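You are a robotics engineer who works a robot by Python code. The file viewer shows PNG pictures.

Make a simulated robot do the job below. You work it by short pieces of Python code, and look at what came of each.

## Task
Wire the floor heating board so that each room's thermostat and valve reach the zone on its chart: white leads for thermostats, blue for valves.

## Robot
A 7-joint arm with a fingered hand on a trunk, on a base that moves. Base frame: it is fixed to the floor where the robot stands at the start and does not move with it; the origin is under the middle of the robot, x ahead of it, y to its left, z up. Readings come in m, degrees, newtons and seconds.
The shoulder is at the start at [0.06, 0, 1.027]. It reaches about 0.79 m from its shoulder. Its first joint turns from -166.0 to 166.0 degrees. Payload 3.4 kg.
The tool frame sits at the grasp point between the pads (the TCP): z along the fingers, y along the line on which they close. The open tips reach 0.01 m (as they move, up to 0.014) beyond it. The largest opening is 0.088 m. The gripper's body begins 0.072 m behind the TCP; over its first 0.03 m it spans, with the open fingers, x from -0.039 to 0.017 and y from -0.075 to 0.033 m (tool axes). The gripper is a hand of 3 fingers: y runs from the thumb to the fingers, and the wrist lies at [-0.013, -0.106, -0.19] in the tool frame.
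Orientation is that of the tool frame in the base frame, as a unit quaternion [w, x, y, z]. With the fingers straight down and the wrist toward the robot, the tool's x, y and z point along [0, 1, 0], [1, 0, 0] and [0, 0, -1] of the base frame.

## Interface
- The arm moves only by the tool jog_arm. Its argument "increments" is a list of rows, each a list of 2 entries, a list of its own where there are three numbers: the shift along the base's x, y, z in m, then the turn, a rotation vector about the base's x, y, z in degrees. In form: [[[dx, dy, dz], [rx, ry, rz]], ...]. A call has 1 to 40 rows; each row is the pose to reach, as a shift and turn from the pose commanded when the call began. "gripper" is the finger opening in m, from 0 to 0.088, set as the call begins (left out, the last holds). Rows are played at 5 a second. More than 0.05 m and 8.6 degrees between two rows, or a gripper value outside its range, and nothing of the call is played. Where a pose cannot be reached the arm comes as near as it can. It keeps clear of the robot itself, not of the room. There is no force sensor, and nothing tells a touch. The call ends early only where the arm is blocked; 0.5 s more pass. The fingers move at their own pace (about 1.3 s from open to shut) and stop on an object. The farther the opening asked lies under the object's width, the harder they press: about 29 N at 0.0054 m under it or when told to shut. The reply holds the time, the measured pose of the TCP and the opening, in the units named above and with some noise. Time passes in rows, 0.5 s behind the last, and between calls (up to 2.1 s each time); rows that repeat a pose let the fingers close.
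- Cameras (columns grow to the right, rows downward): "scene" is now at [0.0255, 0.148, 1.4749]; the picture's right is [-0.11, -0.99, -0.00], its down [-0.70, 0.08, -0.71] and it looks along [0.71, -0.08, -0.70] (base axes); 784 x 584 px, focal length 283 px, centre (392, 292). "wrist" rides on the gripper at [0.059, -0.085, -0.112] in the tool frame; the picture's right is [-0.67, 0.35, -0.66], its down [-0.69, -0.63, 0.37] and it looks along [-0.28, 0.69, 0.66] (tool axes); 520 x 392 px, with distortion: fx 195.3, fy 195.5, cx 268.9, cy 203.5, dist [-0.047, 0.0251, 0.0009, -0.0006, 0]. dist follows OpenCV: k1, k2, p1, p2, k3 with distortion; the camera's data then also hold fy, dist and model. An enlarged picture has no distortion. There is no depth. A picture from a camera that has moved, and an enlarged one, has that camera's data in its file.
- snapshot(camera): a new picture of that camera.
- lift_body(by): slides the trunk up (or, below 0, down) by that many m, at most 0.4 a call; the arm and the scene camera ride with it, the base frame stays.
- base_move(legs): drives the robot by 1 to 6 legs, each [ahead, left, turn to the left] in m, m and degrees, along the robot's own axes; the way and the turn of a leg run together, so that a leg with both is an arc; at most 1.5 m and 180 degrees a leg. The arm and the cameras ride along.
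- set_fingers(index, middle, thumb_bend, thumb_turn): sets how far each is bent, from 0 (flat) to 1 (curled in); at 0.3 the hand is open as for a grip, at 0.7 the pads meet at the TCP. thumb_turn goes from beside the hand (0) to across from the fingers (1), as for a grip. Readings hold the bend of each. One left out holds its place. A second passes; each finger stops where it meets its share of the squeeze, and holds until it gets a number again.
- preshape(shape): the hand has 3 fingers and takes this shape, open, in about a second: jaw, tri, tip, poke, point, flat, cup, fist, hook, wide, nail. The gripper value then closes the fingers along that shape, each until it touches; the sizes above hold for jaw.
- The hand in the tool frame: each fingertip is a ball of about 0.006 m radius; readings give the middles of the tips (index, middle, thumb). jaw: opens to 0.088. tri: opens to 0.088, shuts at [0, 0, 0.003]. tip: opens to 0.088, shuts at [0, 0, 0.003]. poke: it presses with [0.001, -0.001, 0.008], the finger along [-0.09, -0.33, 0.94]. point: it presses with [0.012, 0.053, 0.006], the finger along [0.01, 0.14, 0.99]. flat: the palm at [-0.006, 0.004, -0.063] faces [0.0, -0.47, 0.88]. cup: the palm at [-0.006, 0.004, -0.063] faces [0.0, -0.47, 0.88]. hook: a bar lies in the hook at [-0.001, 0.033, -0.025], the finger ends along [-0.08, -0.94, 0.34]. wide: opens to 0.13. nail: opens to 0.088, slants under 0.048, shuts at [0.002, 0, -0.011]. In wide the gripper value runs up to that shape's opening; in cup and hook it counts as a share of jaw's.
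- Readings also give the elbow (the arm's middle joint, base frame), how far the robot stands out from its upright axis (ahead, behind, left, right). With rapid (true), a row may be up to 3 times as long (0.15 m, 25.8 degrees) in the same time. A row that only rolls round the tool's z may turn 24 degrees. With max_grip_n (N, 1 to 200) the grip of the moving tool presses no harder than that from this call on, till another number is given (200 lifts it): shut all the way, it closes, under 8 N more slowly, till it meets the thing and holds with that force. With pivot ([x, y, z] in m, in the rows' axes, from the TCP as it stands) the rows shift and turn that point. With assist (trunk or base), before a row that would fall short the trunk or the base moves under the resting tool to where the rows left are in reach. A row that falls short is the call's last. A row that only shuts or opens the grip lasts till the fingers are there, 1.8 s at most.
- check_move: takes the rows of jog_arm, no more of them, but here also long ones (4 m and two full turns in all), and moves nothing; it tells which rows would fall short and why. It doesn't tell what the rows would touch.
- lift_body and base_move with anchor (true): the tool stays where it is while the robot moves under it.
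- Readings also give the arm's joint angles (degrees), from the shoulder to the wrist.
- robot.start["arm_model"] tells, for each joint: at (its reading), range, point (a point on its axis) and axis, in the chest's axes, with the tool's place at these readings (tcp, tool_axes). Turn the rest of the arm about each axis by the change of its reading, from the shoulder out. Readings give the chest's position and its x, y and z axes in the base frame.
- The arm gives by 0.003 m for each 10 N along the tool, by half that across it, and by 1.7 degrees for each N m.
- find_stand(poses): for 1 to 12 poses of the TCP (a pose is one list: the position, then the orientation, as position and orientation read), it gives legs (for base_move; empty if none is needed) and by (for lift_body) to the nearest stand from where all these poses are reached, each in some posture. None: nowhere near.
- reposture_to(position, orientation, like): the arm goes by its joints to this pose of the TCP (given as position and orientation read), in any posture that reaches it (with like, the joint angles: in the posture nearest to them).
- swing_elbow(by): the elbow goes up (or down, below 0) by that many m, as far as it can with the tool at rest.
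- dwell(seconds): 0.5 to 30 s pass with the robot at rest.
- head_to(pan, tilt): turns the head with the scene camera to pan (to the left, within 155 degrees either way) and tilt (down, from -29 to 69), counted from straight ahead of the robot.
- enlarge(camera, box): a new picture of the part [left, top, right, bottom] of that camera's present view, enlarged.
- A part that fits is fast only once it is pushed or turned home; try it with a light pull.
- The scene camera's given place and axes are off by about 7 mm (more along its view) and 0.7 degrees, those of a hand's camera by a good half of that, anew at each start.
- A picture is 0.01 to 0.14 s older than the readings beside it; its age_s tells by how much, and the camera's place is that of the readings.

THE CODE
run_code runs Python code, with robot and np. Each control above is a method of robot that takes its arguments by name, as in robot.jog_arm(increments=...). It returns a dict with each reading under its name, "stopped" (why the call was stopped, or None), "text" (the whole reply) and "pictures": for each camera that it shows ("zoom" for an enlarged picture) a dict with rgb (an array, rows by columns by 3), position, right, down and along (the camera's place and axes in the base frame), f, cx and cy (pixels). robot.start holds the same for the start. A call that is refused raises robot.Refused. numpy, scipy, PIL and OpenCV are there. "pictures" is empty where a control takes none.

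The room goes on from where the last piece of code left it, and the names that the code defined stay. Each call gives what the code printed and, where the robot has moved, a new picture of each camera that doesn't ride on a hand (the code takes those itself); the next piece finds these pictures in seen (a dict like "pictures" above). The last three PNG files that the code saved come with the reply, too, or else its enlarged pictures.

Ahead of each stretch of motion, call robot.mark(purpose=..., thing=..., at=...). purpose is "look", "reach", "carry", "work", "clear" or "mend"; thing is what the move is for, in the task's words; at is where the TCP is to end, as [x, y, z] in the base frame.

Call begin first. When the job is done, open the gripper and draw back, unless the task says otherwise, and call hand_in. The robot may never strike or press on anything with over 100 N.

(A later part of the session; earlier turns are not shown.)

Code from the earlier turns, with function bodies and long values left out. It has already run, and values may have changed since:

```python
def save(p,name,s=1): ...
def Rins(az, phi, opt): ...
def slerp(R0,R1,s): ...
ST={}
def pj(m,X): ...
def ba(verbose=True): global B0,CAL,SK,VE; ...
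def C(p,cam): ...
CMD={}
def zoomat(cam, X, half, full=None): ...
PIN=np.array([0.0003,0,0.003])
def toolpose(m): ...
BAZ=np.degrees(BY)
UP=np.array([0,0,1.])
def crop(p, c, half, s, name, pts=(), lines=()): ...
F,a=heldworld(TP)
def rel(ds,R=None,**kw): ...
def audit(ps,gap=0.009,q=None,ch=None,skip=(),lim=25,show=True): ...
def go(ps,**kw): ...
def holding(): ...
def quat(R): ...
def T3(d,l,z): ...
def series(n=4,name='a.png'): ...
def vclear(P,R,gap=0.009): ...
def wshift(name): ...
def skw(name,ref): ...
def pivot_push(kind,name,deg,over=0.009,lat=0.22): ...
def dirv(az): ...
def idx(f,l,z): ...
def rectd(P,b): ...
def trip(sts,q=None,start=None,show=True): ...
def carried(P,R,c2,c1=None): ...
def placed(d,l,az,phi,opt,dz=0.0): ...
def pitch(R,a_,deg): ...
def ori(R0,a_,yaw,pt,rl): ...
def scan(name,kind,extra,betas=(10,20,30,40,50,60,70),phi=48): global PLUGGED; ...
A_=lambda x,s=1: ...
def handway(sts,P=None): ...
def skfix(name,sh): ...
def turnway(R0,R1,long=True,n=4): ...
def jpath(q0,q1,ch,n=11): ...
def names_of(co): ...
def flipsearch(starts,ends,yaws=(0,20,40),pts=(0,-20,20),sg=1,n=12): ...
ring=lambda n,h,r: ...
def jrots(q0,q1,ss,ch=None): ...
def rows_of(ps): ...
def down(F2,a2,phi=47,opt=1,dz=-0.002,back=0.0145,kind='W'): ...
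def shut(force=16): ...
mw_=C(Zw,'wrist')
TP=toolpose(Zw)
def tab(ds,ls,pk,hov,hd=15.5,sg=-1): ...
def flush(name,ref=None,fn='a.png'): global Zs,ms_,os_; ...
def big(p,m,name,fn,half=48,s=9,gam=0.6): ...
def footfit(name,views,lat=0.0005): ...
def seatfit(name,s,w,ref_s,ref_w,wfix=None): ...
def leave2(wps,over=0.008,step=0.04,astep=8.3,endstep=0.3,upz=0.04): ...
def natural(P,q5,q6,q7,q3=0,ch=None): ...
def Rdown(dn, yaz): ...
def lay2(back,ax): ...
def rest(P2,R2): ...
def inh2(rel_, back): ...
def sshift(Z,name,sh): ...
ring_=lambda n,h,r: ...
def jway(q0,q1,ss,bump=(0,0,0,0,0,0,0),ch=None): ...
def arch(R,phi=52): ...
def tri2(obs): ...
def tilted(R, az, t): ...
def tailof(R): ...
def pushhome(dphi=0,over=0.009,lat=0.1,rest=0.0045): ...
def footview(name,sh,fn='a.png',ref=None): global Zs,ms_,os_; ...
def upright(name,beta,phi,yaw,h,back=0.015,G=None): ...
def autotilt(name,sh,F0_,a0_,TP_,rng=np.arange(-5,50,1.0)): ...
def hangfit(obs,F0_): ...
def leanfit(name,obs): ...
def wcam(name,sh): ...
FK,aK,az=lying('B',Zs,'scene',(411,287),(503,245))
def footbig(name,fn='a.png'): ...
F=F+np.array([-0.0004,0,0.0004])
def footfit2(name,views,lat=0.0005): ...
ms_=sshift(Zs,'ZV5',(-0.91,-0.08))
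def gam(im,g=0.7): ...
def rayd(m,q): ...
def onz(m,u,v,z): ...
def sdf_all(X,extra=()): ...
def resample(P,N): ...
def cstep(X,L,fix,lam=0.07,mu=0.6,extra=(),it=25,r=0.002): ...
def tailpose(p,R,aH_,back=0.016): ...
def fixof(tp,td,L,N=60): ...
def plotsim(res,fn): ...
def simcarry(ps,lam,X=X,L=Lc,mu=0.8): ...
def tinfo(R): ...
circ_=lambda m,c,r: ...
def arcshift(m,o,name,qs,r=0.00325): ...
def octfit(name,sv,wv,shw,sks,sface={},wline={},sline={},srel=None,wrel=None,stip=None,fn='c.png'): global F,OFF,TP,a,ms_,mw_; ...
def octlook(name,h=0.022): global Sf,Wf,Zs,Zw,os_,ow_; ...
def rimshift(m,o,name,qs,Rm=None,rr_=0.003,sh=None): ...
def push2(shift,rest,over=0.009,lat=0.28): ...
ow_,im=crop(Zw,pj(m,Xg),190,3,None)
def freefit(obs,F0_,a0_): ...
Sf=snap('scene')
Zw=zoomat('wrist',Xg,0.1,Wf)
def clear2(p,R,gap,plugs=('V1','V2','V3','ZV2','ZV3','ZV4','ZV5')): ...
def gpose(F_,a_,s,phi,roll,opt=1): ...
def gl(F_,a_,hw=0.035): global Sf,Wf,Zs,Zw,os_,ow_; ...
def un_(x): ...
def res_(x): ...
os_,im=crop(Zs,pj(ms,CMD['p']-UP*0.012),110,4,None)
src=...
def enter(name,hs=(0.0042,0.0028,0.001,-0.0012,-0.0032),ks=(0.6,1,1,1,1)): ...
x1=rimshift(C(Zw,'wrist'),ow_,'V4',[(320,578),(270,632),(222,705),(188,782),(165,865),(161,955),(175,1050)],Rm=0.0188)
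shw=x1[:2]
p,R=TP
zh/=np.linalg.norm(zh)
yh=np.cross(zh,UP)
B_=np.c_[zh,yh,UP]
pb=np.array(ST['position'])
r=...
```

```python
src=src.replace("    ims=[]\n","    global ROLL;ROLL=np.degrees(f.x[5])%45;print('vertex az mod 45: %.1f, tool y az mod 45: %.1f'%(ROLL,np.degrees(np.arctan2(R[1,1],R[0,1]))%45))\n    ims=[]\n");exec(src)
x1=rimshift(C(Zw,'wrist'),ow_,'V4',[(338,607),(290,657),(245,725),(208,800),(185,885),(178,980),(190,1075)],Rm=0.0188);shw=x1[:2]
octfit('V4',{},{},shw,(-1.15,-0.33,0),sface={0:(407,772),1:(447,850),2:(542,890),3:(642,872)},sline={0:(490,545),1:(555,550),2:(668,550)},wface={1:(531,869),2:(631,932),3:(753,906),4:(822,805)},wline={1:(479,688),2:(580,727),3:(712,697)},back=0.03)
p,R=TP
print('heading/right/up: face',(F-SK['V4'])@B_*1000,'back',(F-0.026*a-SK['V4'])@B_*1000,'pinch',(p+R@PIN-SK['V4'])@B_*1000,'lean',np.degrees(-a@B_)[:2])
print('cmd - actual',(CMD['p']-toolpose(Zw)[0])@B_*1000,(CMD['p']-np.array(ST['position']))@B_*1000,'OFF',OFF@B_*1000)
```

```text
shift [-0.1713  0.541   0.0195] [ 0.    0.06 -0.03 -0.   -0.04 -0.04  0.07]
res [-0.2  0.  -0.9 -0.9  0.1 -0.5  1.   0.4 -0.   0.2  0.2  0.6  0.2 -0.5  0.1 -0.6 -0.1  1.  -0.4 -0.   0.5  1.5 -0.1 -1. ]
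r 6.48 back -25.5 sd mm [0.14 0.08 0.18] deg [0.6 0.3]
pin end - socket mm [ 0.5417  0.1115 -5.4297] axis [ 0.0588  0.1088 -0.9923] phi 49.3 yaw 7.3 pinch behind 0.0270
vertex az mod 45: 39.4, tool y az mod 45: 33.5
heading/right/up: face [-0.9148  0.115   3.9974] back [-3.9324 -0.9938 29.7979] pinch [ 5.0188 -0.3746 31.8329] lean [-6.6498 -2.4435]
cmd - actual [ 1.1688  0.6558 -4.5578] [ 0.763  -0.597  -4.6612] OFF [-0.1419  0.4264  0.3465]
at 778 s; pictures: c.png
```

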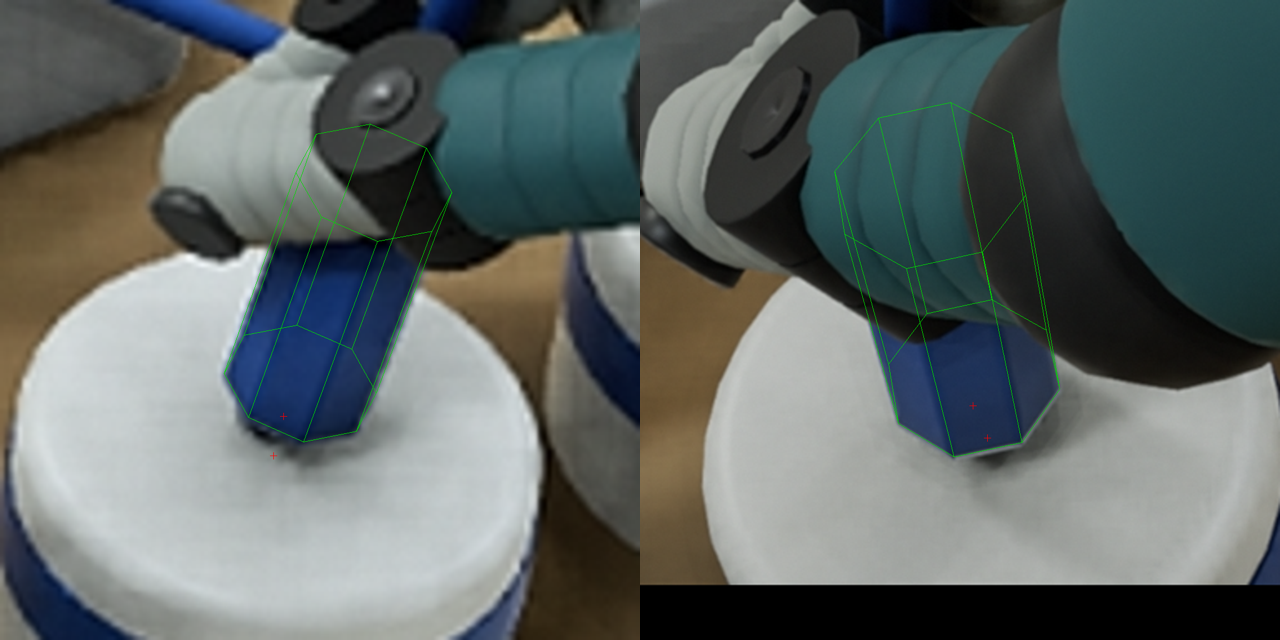

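```python
def regrip_rows(beta,phi=52,back=0.0165):
    Ri=Rins(BAZ+beta,phi,1);p0,R0=CMD['p'].copy(),CMD['R'].copy()
    corr_=-OFF-np.array([0.0007,-0.0003,0.0012])   # world -> commanded (free-air sag of the commanded pose)
    Gt=F-back*a+corr_;G0=p0+R0@PIN;G1=G0+UP*0.0045-zh*0.001;ps=[(G1-R0@PIN,R0)]
    Gs=[G1-zh*0.001,G1-zh*0.002,G1-zh*0.004-UP*0.001];n=4
    Gs+=[Gs[-1]+(Gt-Gs[-1])*u for u in(0.3,0.62,0.88,1)]
    for G_,u in zip(Gs,(0.04,0.18,0.38,0.6,0.8,0.95,1)):
        R_=slerp(R0,Ri,u);ps.append((G_-R_@PIN,R_))
    return ps
for beta in (38,42,74,78):
    ps=regrip_rows(beta);print(beta,'y az mod45 %.1f'%((BAZ+beta-90)%45));Q=audit(ps,gap=0.02);print({k:v for k,v in clear2(ps[-1][0]-UP*0.006,ps[-1][1],0.009).items() if v[0]<15})
save(zoomat('scene',SK['V4']+UP*0.03,0.2),'c.png')
```

```text
38 y az mod45 19.2
rows 8 end q [ 94.  62.  66. 115. -18.  -4.  14.] err 0.0000 margin 32 max dq 6 min|q6| 2 {'valves': (13.5, 'tip', 7)}
{'V4': (7.3, 'tip'), 'V5': (8.5, 'mid')}
42 y az mod45 23.2
rows 8 end q [ 95.  66.  68. 112. -19.   2.  10.] err 0.0000 margin 35 max dq 4 min|q6| 2 {'valves': (13.5, 'tip', 7)}
{'V4': (7.3, 'tip'), 'V5': (8.4, 'mid')}
74 y az mod45 10.2
rows 8 end q [ 85.  82.  73.  80. -15.  47. -18.] err 0.0000 margin 36 max dq 5 min|q6| 22 {'valves': (13.5, 'tip', 7)}
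{'V4': (7.3, 'tip'), 'V5': (10.5, 'mid')}
78 y az mod45 14.2
rows 8 end q [ 82.  82.  73.  75. -15.  53. -21.] err 0.0000 margin 35 max dq 7 min|q6| 22 {'valves': (13.5, 'tip', 7)}
{'V4': (7.3, 'tip'), 'V5': (11.7, 'mid')}
at 778 s; pictures: c.png
```

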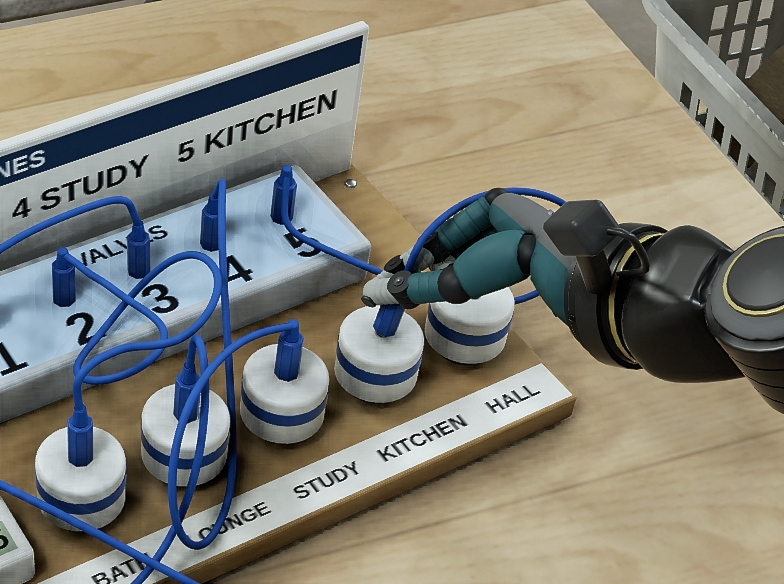

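```python
ps=regrip_rows(76);Rn=ps[-1][1];zh2=Rn[:,2]*[1,1,0];zh2/=np.linalg.norm(zh2);yh2=np.cross(zh2,UP);B2=np.c_[zh2,yh2,UP]
lat_=(F-0.0165*a-SK['V4'])@yh2;print((F-0.0165*a-SK['V4'])@B2*1000)
ps=[(p_-yh2*lat_*0.5*min(1,i/5),R_) for i,(p_,R_) in enumerate(ps)]
robot.mark(purpose='mend',thing='half-inserted blue plug in the KITCHEN valve, regrip on its body',at=[float(v) for v in ps[-1][0]])
go(ps,gripper=0.021);octlook('V4',0.018);print(ST['fingertips'])
```

```text
[-2.4477 -1.5373 20.3708]
t 779.6 rows 8 stop None pos [ 0.7629 -0.4695  0.958 ] err mm [ 1.5 -1.2  0.4] deg 0.1 gap 0.0218 q [84.6, 87.0, 79.2, 77.0, -24.7, 51.7, -13.5]
[[0.0004, 0.0153, 0.0036], [-0.0072, -0.0033, -0.0398], [0.0006, -0.0178, 0.0024]]
at 781 s; pictures: scene, a.png, b.png
```

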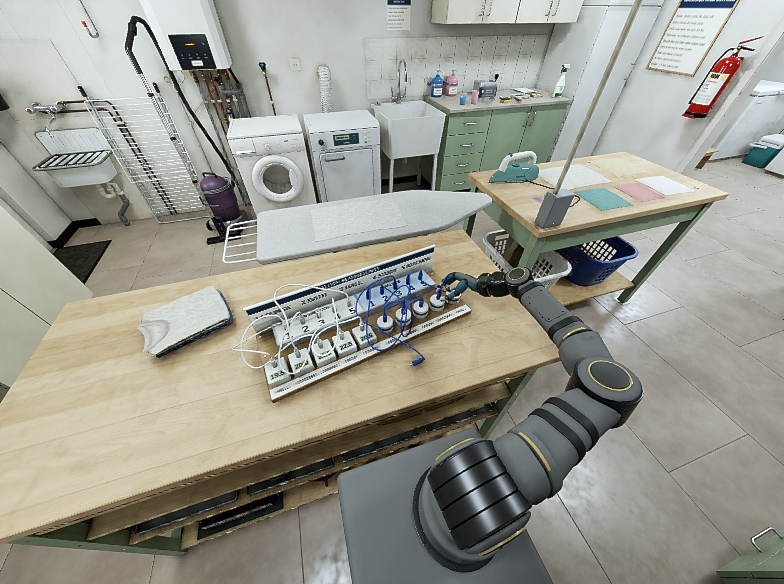

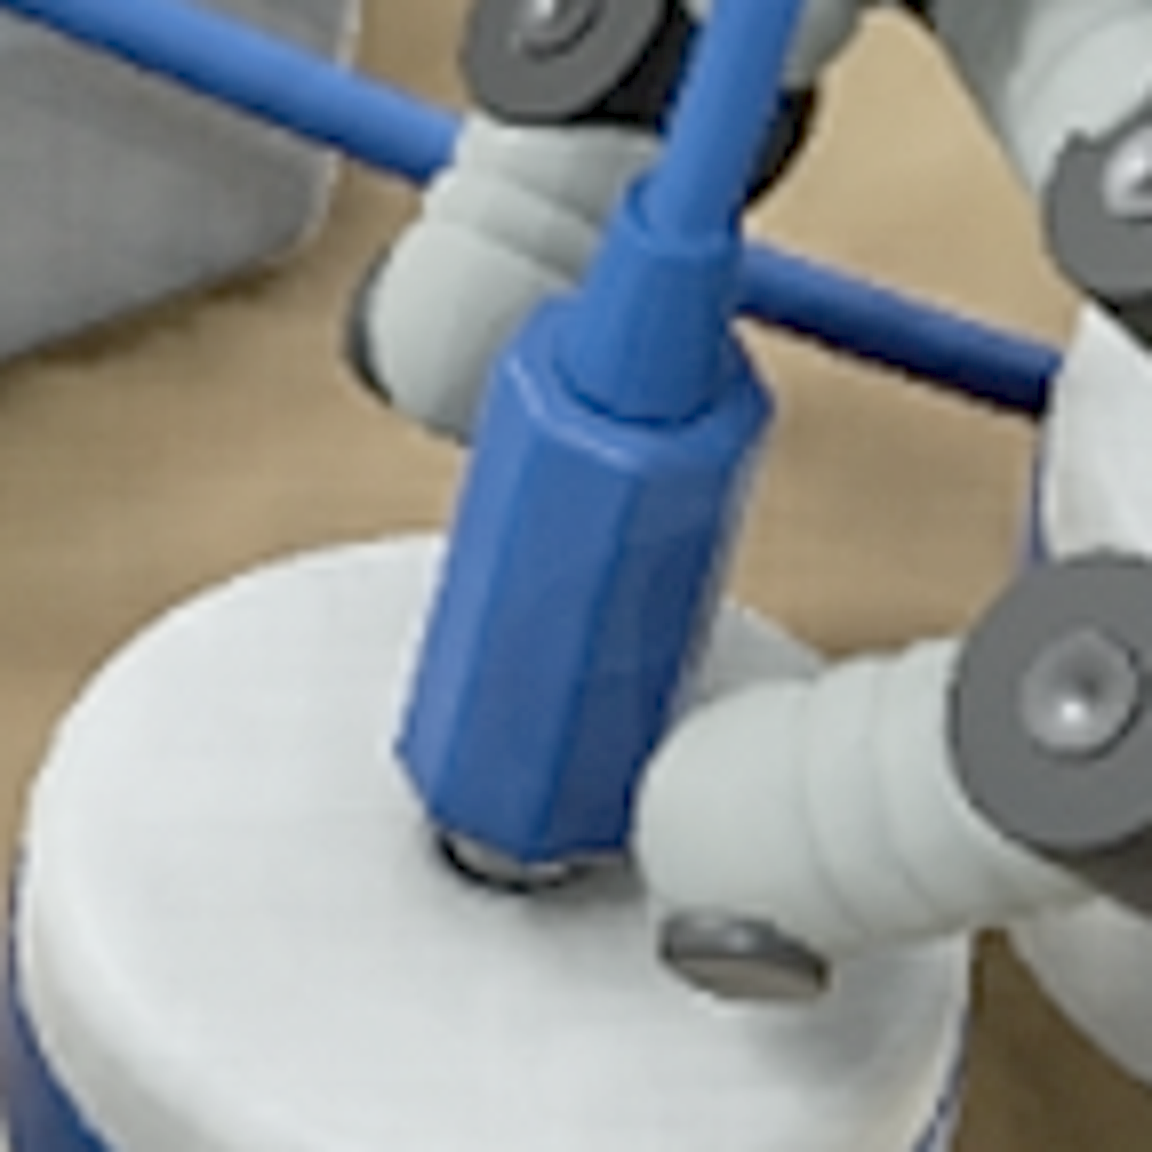

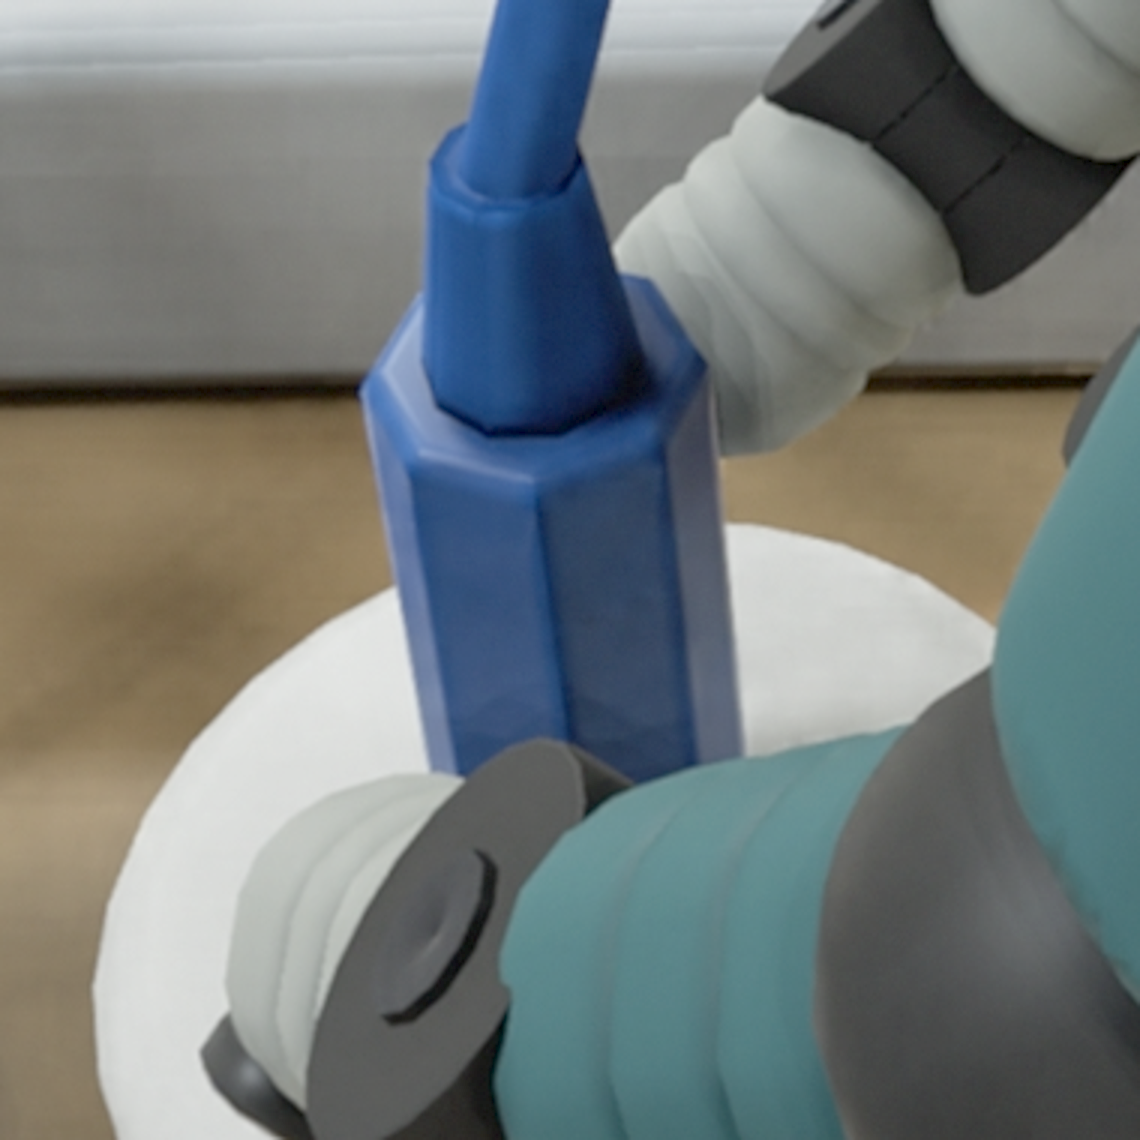

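```python
x1=rimshift(C(Zw,'wrist'),ow_,'V4',[(730,522),(830,540),(920,578),(993,628),(395,588),(320,628),(255,682),(190,748),(140,825),(108,905),(93,990),(98,1075)],Rm=0.0188);shw=x1[:2]
v=C(Zw,'wrist')['position']-SK['V4'];azw=np.degrees(np.arctan2(v[1],v[0]))%360;print(azw);k0=1 if azw<241 else 2
wv_=[(360,392),(412,478),(538,500),(665,462),(708,368),(648,279)]
octfit('V4',{0:(500,355),1:(535,432),2:(632,480),3:(738,465),4:(772,405)},{k0+i:q for i,q in enumerate(wv_)},shw,(-1.15,-0.33,0),sface={0:(395,752),1:(433,823),2:(530,862),3:(632,850)},wline={k0:(430,770),k0+1:(455,765),k0+2:(568,738),k0+3:(697,762),k0+4:(745,753)},srel=(683,215),wrel=(507,168))
p,R=TP;ft=np.array(ST['fingertips'])
print('heading/right/up: face',(F-SK['V4'])@B2*1000,'axis at 16',(F-0.016*a-SK['V4'])@B2*1000,'pinch',(p+R@PIN-SK['V4'])@B2*1000,'lean',np.degrees(-a@B2)[:2])
for k in(0,2): print((p+R@ft[k]-SK['V4'])@B2*1000,(pj(ms_,p+R@ft[k])-os_[:2])*os_[2],(pj(mw_,p+R@ft[k])-ow_[:2])*ow_[2])
```

```text
shift [-2.024   0.3863  0.0195] [ 0.07  0.13  0.06  0.02 -0.14 -0.02 -0.14 -0.02  0.01  0.05  0.11  0.14]
225.44700834716755
res [-0.8  1.1 -0.3  0.7  0.6  0.2  1.  -0.5  0.  -0.4  1.  -0.7 -0.5 -0.3 -0.1  0.3 -0.   1.2 -1.   0.7 -0.1 -0.1 -0.7  0.  -0.6  1.6 -1.  -1.  -0.1 -1.1  1.3
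  0.7  0.6 -1.5 -0.3  0.8 -0.6  0.4 -0.9 -0.5 -0.8]
r 6.42 back -25.2 sd mm [0.1  0.09 0.13] deg [0.3 0.2]
pin end - socket mm [ 0.0673  0.1706 -5.0341] axis [-0.0234  0.0796 -0.9966] phi 47.5 yaw -0.1 pinch behind 0.0142
vertex az mod 45: 35.8, tool y az mod 45: 12.2
heading/right/up: face [-0.6336  0.1602  4.4331] axis at 16 [-1.9578  0.2586 20.3779] pinch [-3.0824 -0.9614 18.5158] lean [-4.7417  0.3526]
[-2.5353 14.3366 18.152 ] [495.5224 345.2079] [712.9285 336.7156]
[ -3.3865 -18.758   19.2081] [776.1636 829.0962] [389.3771 964.5678]
at 781 s; pictures: c.png
```

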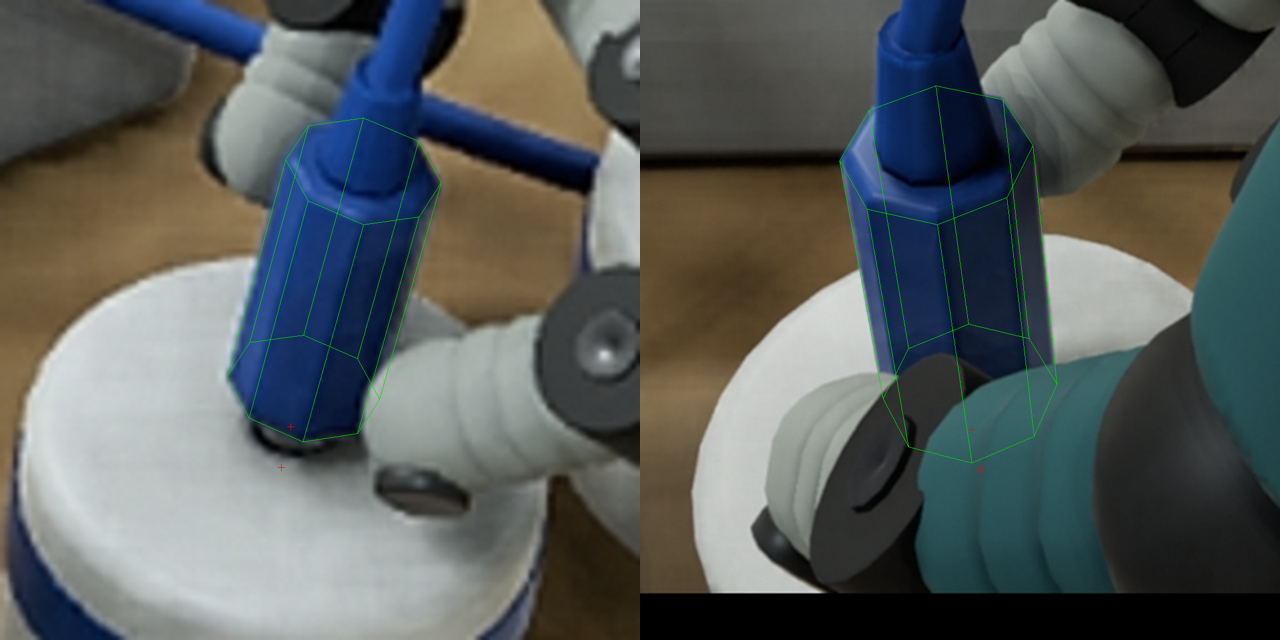

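```python
d=B2@np.array([0.0007,0.001,0.0016])
rel([d,d,d],gripper=0.0,max_grip_n=13);holding();octlook('V4',0.018)
```

```text
t 784.2 rows 3 stop None pos [ 0.7638 -0.4671  0.9595] err mm [1.6 0.3 0.3] deg 0.3 gap 0.0073 q [84.2, 86.9, 79.3, 76.7, -24.7, 51.7, -13.3]
tips apart 0.0194 [0.0017 0.0075 0.0036] [-0.0003 -0.0119  0.0016]
at 784 s; pictures: scene, a.png, b.png
```

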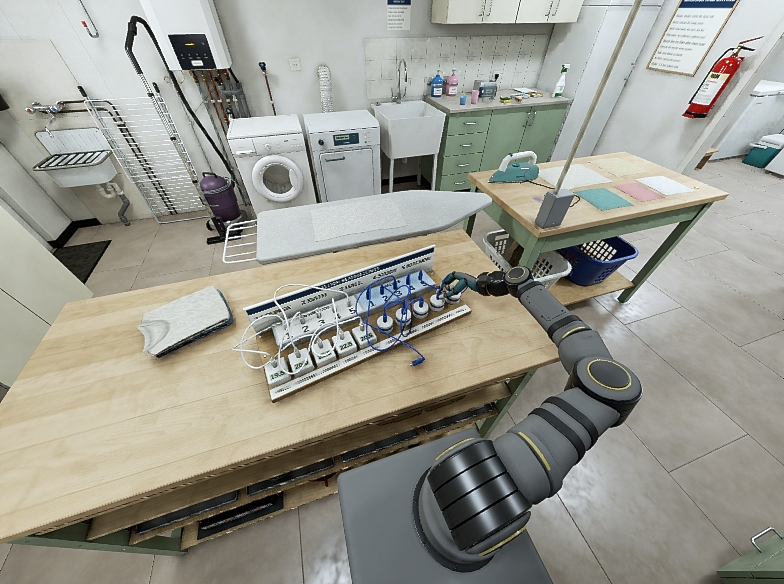

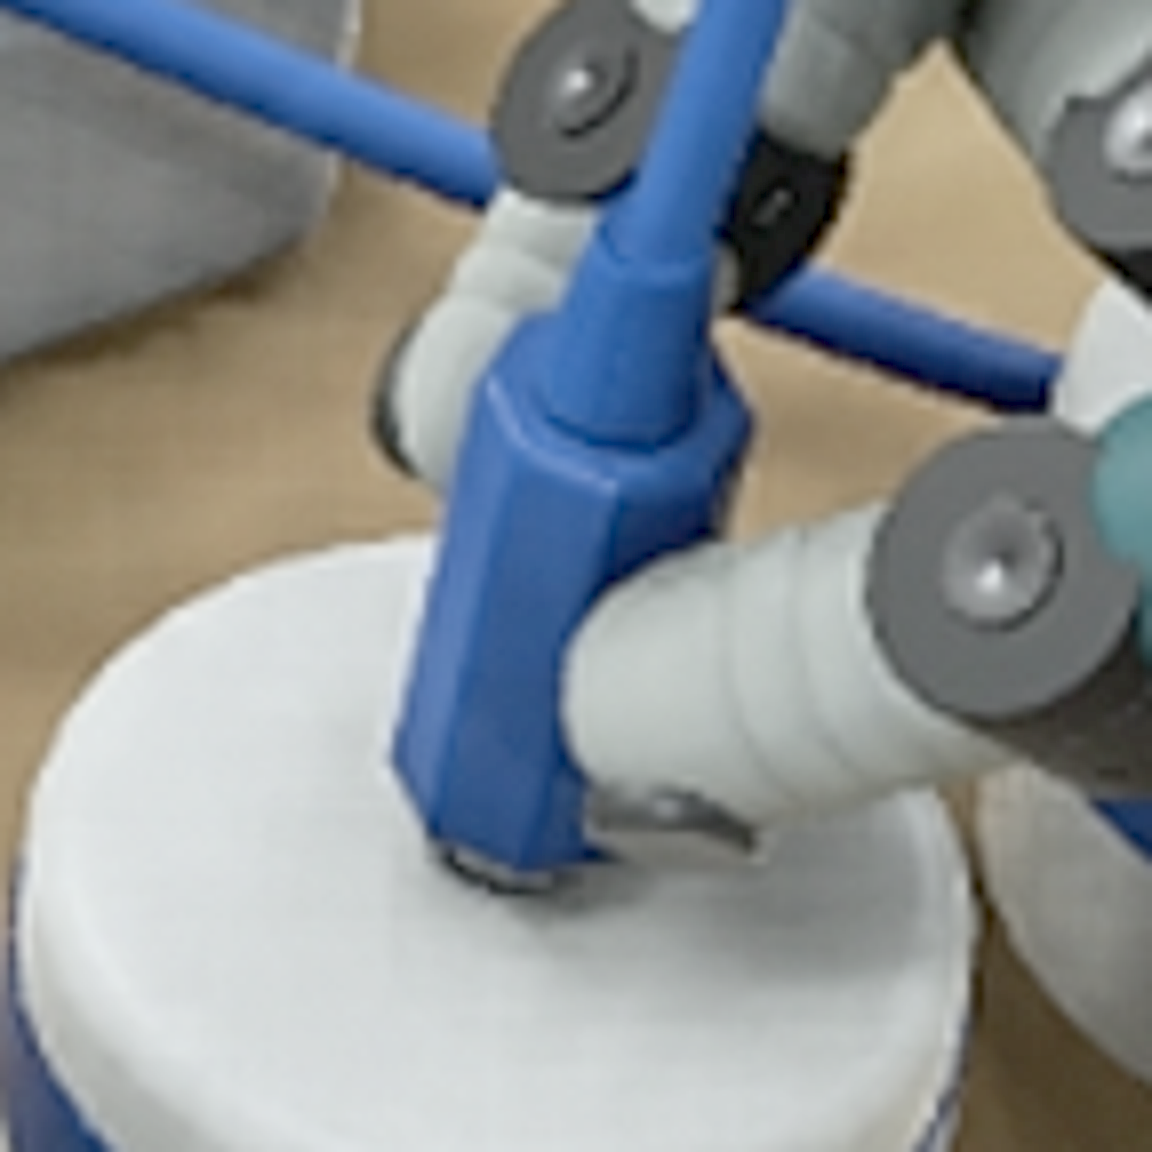

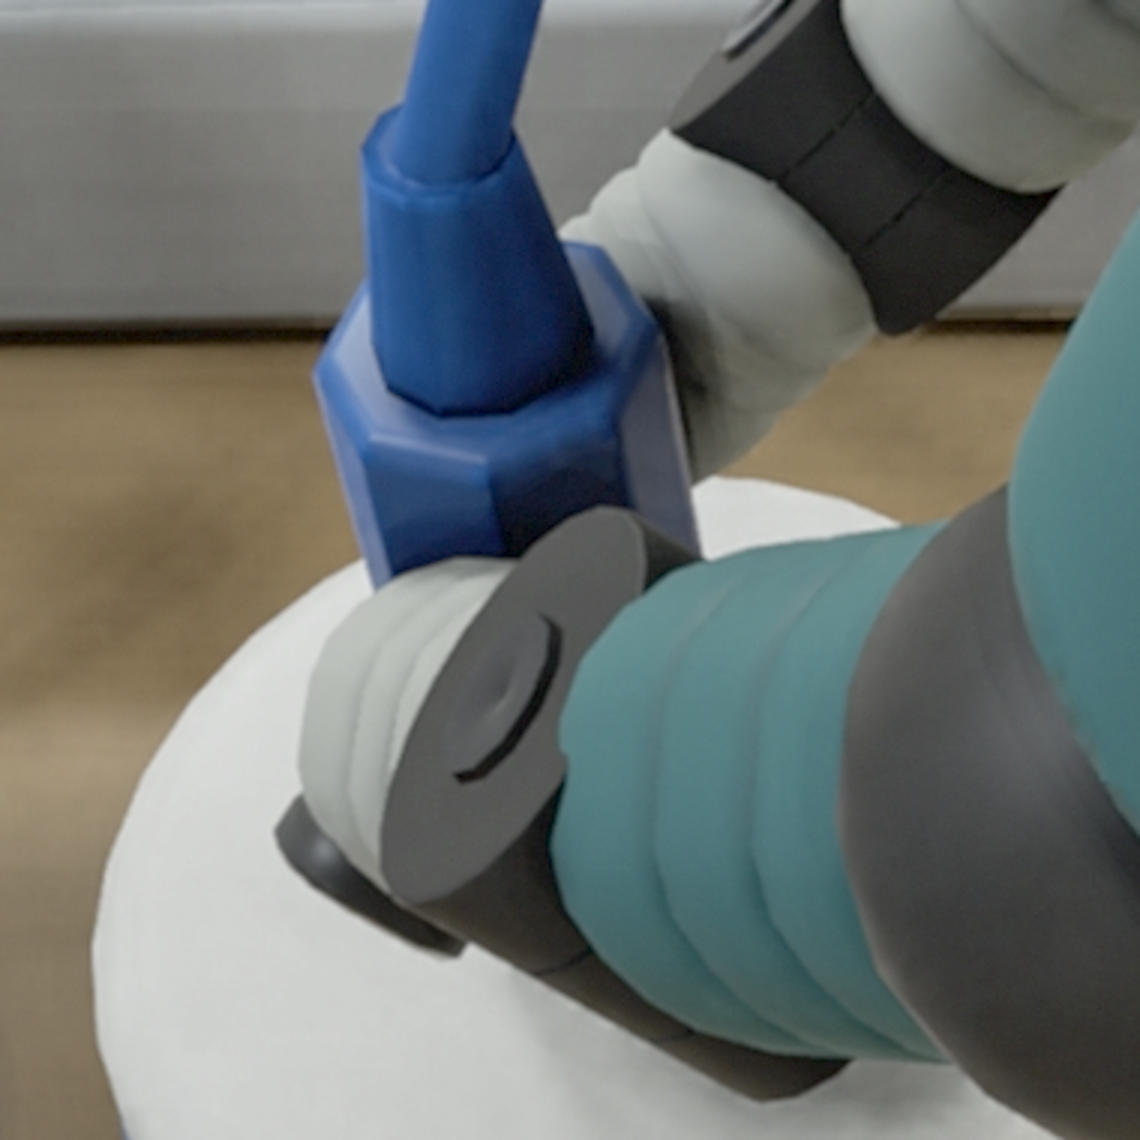

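```python
x1=rimshift(C(Zw,'wrist'),ow_,'V4',[(715,477),(765,480),(830,497),(895,523),(360,560),(310,588),(250,637),(185,708),(138,785),(105,865),(92,950),(98,1035)],Rm=0.0188);shw=x1[:2]
wv_=[(313,376),(366,460),(488,480),(615,432),(663,330),(600,244)]
octfit('V4',{0:(476,378),1:(508,455),2:(612,503),3:(717,492),4:(755,425)},{1+i:q for i,q in enumerate(wv_)},shw,(-1.15,-0.33,0),sface={0:(390,760),1:(428,835),2:(525,872)},wline={1:(374,588),2:(393,575),3:(503,555),5:(702,558)},srel=(655,238),wrel=(442,152))
p,R=TP;ft=np.array(ST['fingertips'])
print('heading/right/up: face',(F-SK['V4'])@B2*1000,'axis at 16',(F-0.016*a-SK['V4'])@B2*1000,'pinch',(p+R@PIN-SK['V4'])@B2*1000,'lean',np.degrees(-a@B2)[:2])
```

```text
shift [-1.9999 -0.9386  0.0195] [-0.03  0.11  0.03 -0.02 -0.12  0.02 -0.01  0.   -0.03  0.07  0.04 -0.  ]
res [-1.1  0.3 -0.2  0.6  1.1  0.4  0.5 -0.6 -0.3 -1.6  0.2 -1.6 -0.7 -0.2 -0.4  0.  -0.3  1.  -0.1 -0.4 -1.1  0.3 -0.2  1.2 -0.7 -0.6 -1.   0.1  1.1  1.1  0.1
 -0.1 -0.6 -0.8 -0.1 -0.2 -0.8 -0.6]
r 6.39 back -25.4 sd mm [0.14 0.11 0.15] deg [0.4 0.3]
pin end - socket mm [ 0.3534  0.092  -5.1882] axis [ 0.0204  0.0399 -0.999 ] phi 50.2 yaw 1.8 pinch behind 0.0153
vertex az mod 45: 36.2, tool y az mod 45: 12.2
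heading/right/up: face [-0.3144  0.0953  4.3023] axis at 16 [-0.8701 -0.3585 20.2862] pinch [-2.3737  0.8462 19.5817] lean [-1.99   -1.6252]
at 784 s; pictures: c.png
```

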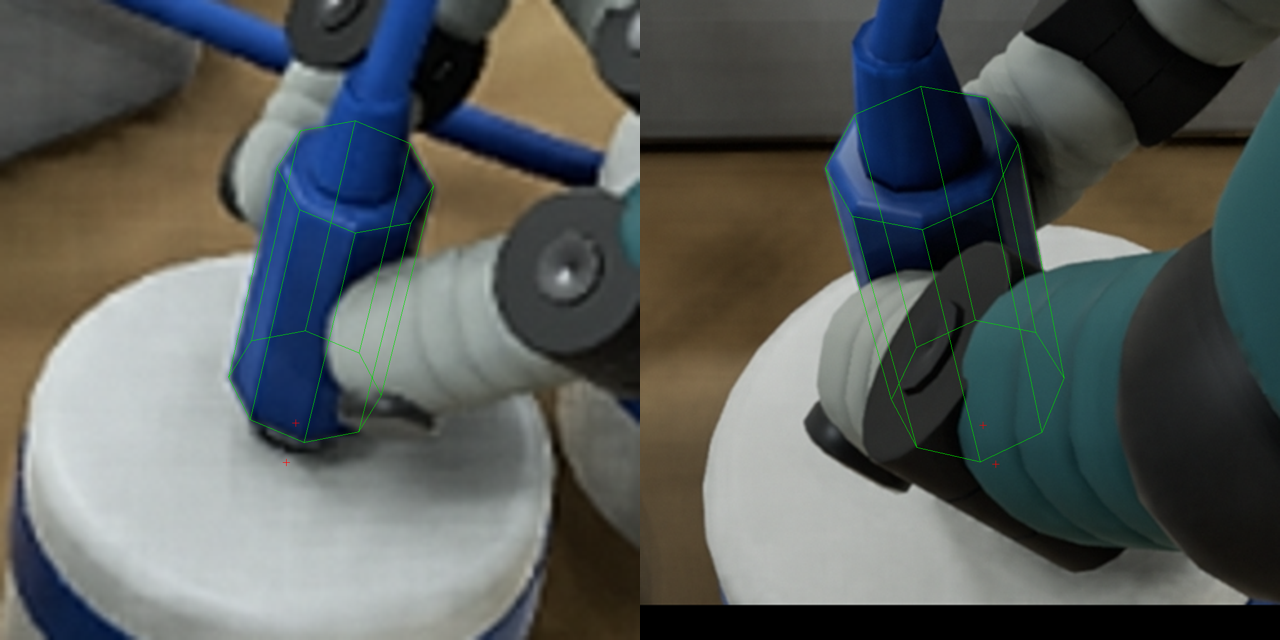

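```python
robot.mark(purpose='work',thing='blue lead plug into the KITCHEN valve socket',at=[float(v) for v in CMD['p']-UP*0.0043])
s=B2@np.array([0.0008,0.0004,0]);push2(s[:2],0.0043,over=0.008,lat=0.2);octlook('V4',0.016)
```

```text
t 786.0 rows 8 stop None pos [ 0.7636 -0.4681  0.9534] err mm [ 1.5 -3.2  6.5] deg 0.3 gap 0.004 q [84.1, 87.7, 78.8, 76.7, -24.7, 51.1, -14.0]
pushed: moved [-0.2 -1.  -6.1]
tips apart 0.0170 [0.0017 0.0075 0.0036] [ 0.0006 -0.0095  0.0021]
at 786 s; pictures: scene, a.png, b.png
```

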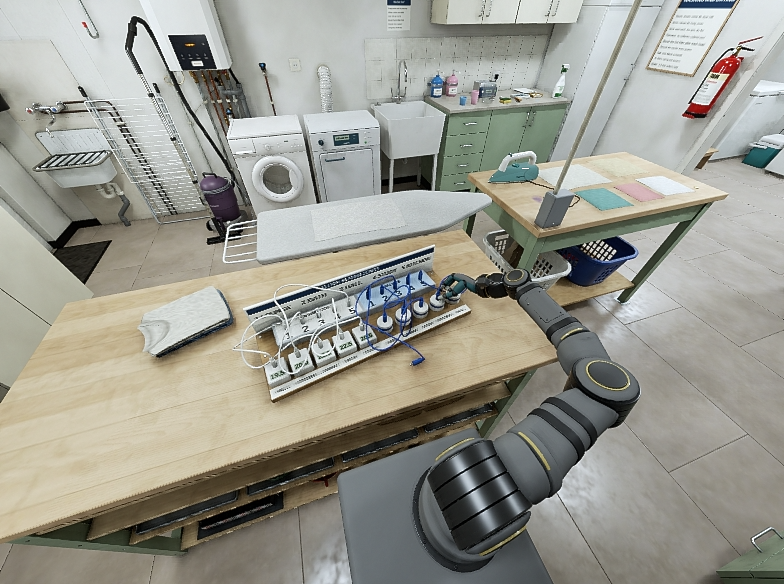

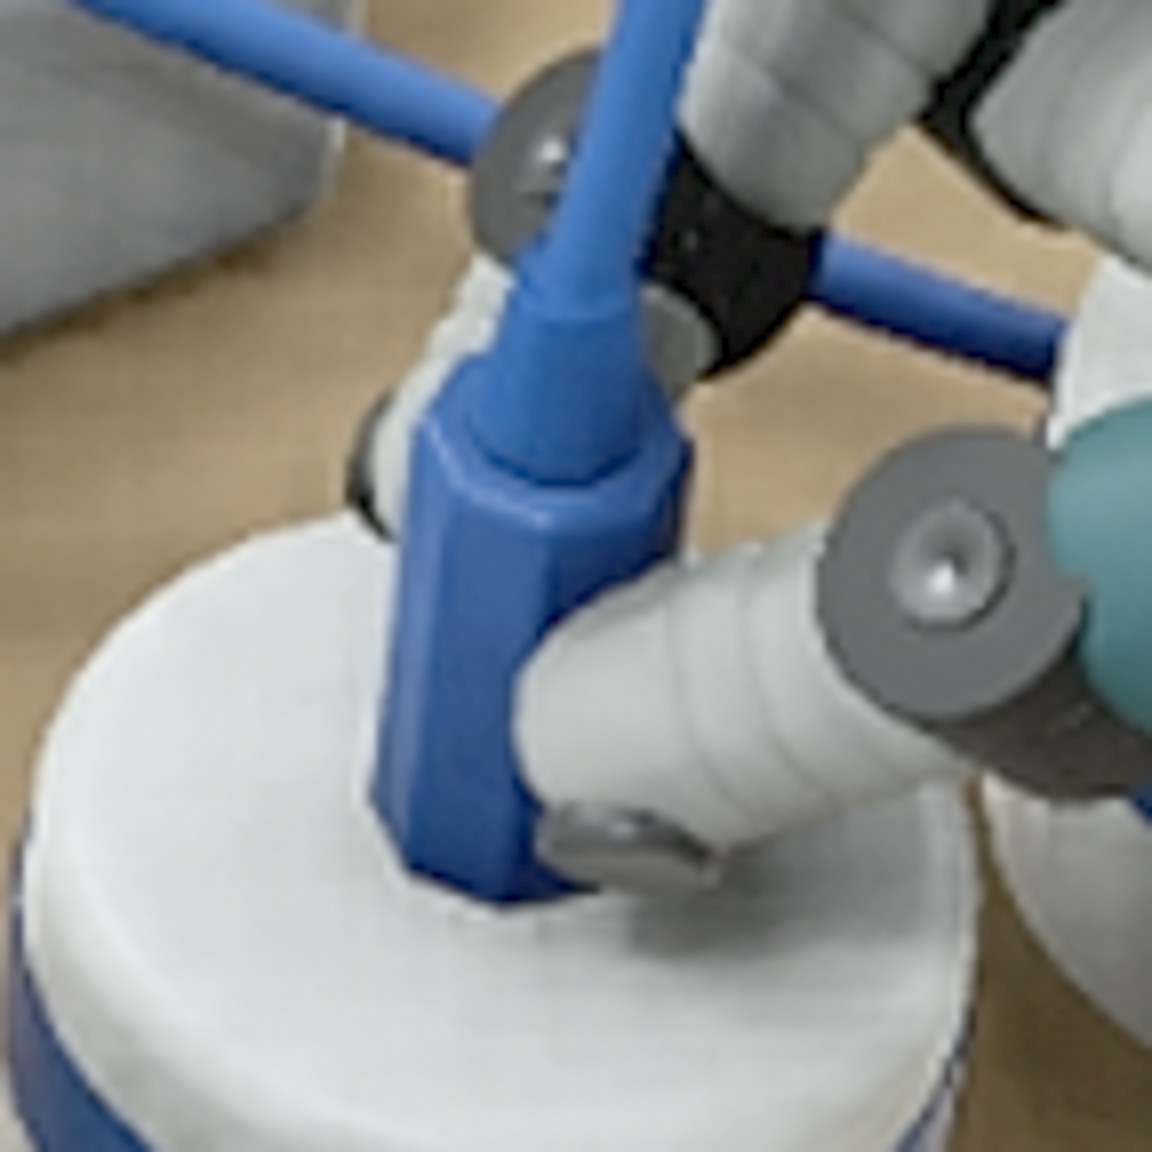

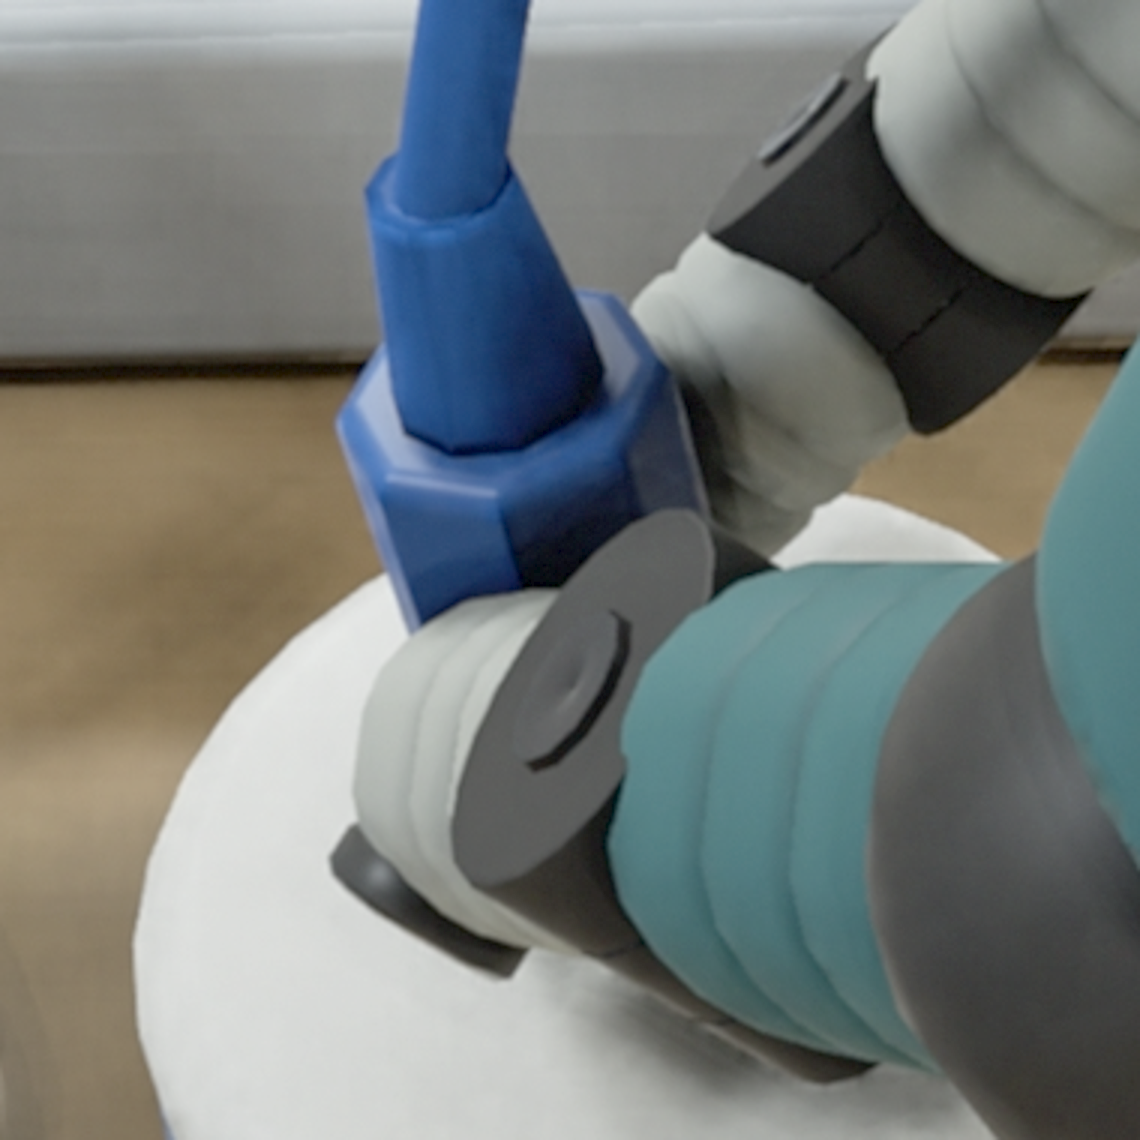

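```python
x1=rimshift(C(Zw,'wrist'),ow_,'V4',[(848,493),(880,500),(945,527),(1003,560),(386,572),(355,590),(290,643),(227,710),(180,785),(148,865),(133,945),(138,1030)],Rm=0.0188);shw=x1[:2]
wv_=[(336,426),(383,508),(503,520),(628,467),(670,372),(613,293)]
octfit('V4',{0:(414,432),1:(450,502),2:(548,540),3:(655,527),4:(693,455)},{1+i:q for i,q in enumerate(wv_)},shw,(-1.15,-0.33,0),sface={0:(369,797),1:(405,868),2:(500,906)},wline={1:(410,632),2:(422,618),3:(521,587),5:(710,520)},srel=(578,282),wrel=(441,192))
print('face',(F-SK['V4'])*1000,'lean',np.degrees(-a@B2)[:2])
Z4=zoomat('scene',FK,0.05,Sf);o4=crop(Z4,(392,292),110,4,'a.png')[0];save(zoomat('scene',T3(0.22,-1.03,0.92),0.22,Sf),'b.png')
```

```text
shift [-0.0813 -0.231   0.0195] [ 0.01  0.08 -0.   -0.01 -0.06  0.02 -0.04  0.   -0.03 -0.01  0.05  0.04]
res [-0.9  0.5 -0.2 -0.8  0.5  0.1  0.8  0.  -0.2 -1.5  0.4 -1.2 -1.1 -0.4 -0.4  0.7  0.3  0.5 -0.1  0.7 -0.5 -0.2 -0.4  0.8 -1.4 -0.3 -0.3 -0.2  1.1  1.1 -0.2
  0.2 -0.7 -0.6 -0.2 -0.6 -1.   0.1]
r 6.41 back -25.3 sd mm [0.15 0.11 0.16] deg [0.4 0.3]
pin end - socket mm [ 0.9112  0.049  -9.9796] axis [ 0.0296 -0.0292 -0.9991] phi 54.3 yaw 1.4 pinch behind 0.0140
vertex az mod 45: 36.0, tool y az mod 45: 12.0
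face [ 0.6297  0.3263 -0.4878] lean [ 1.9924 -1.3076]
at 786 s; pictures: c.png, a.png, b.png
```

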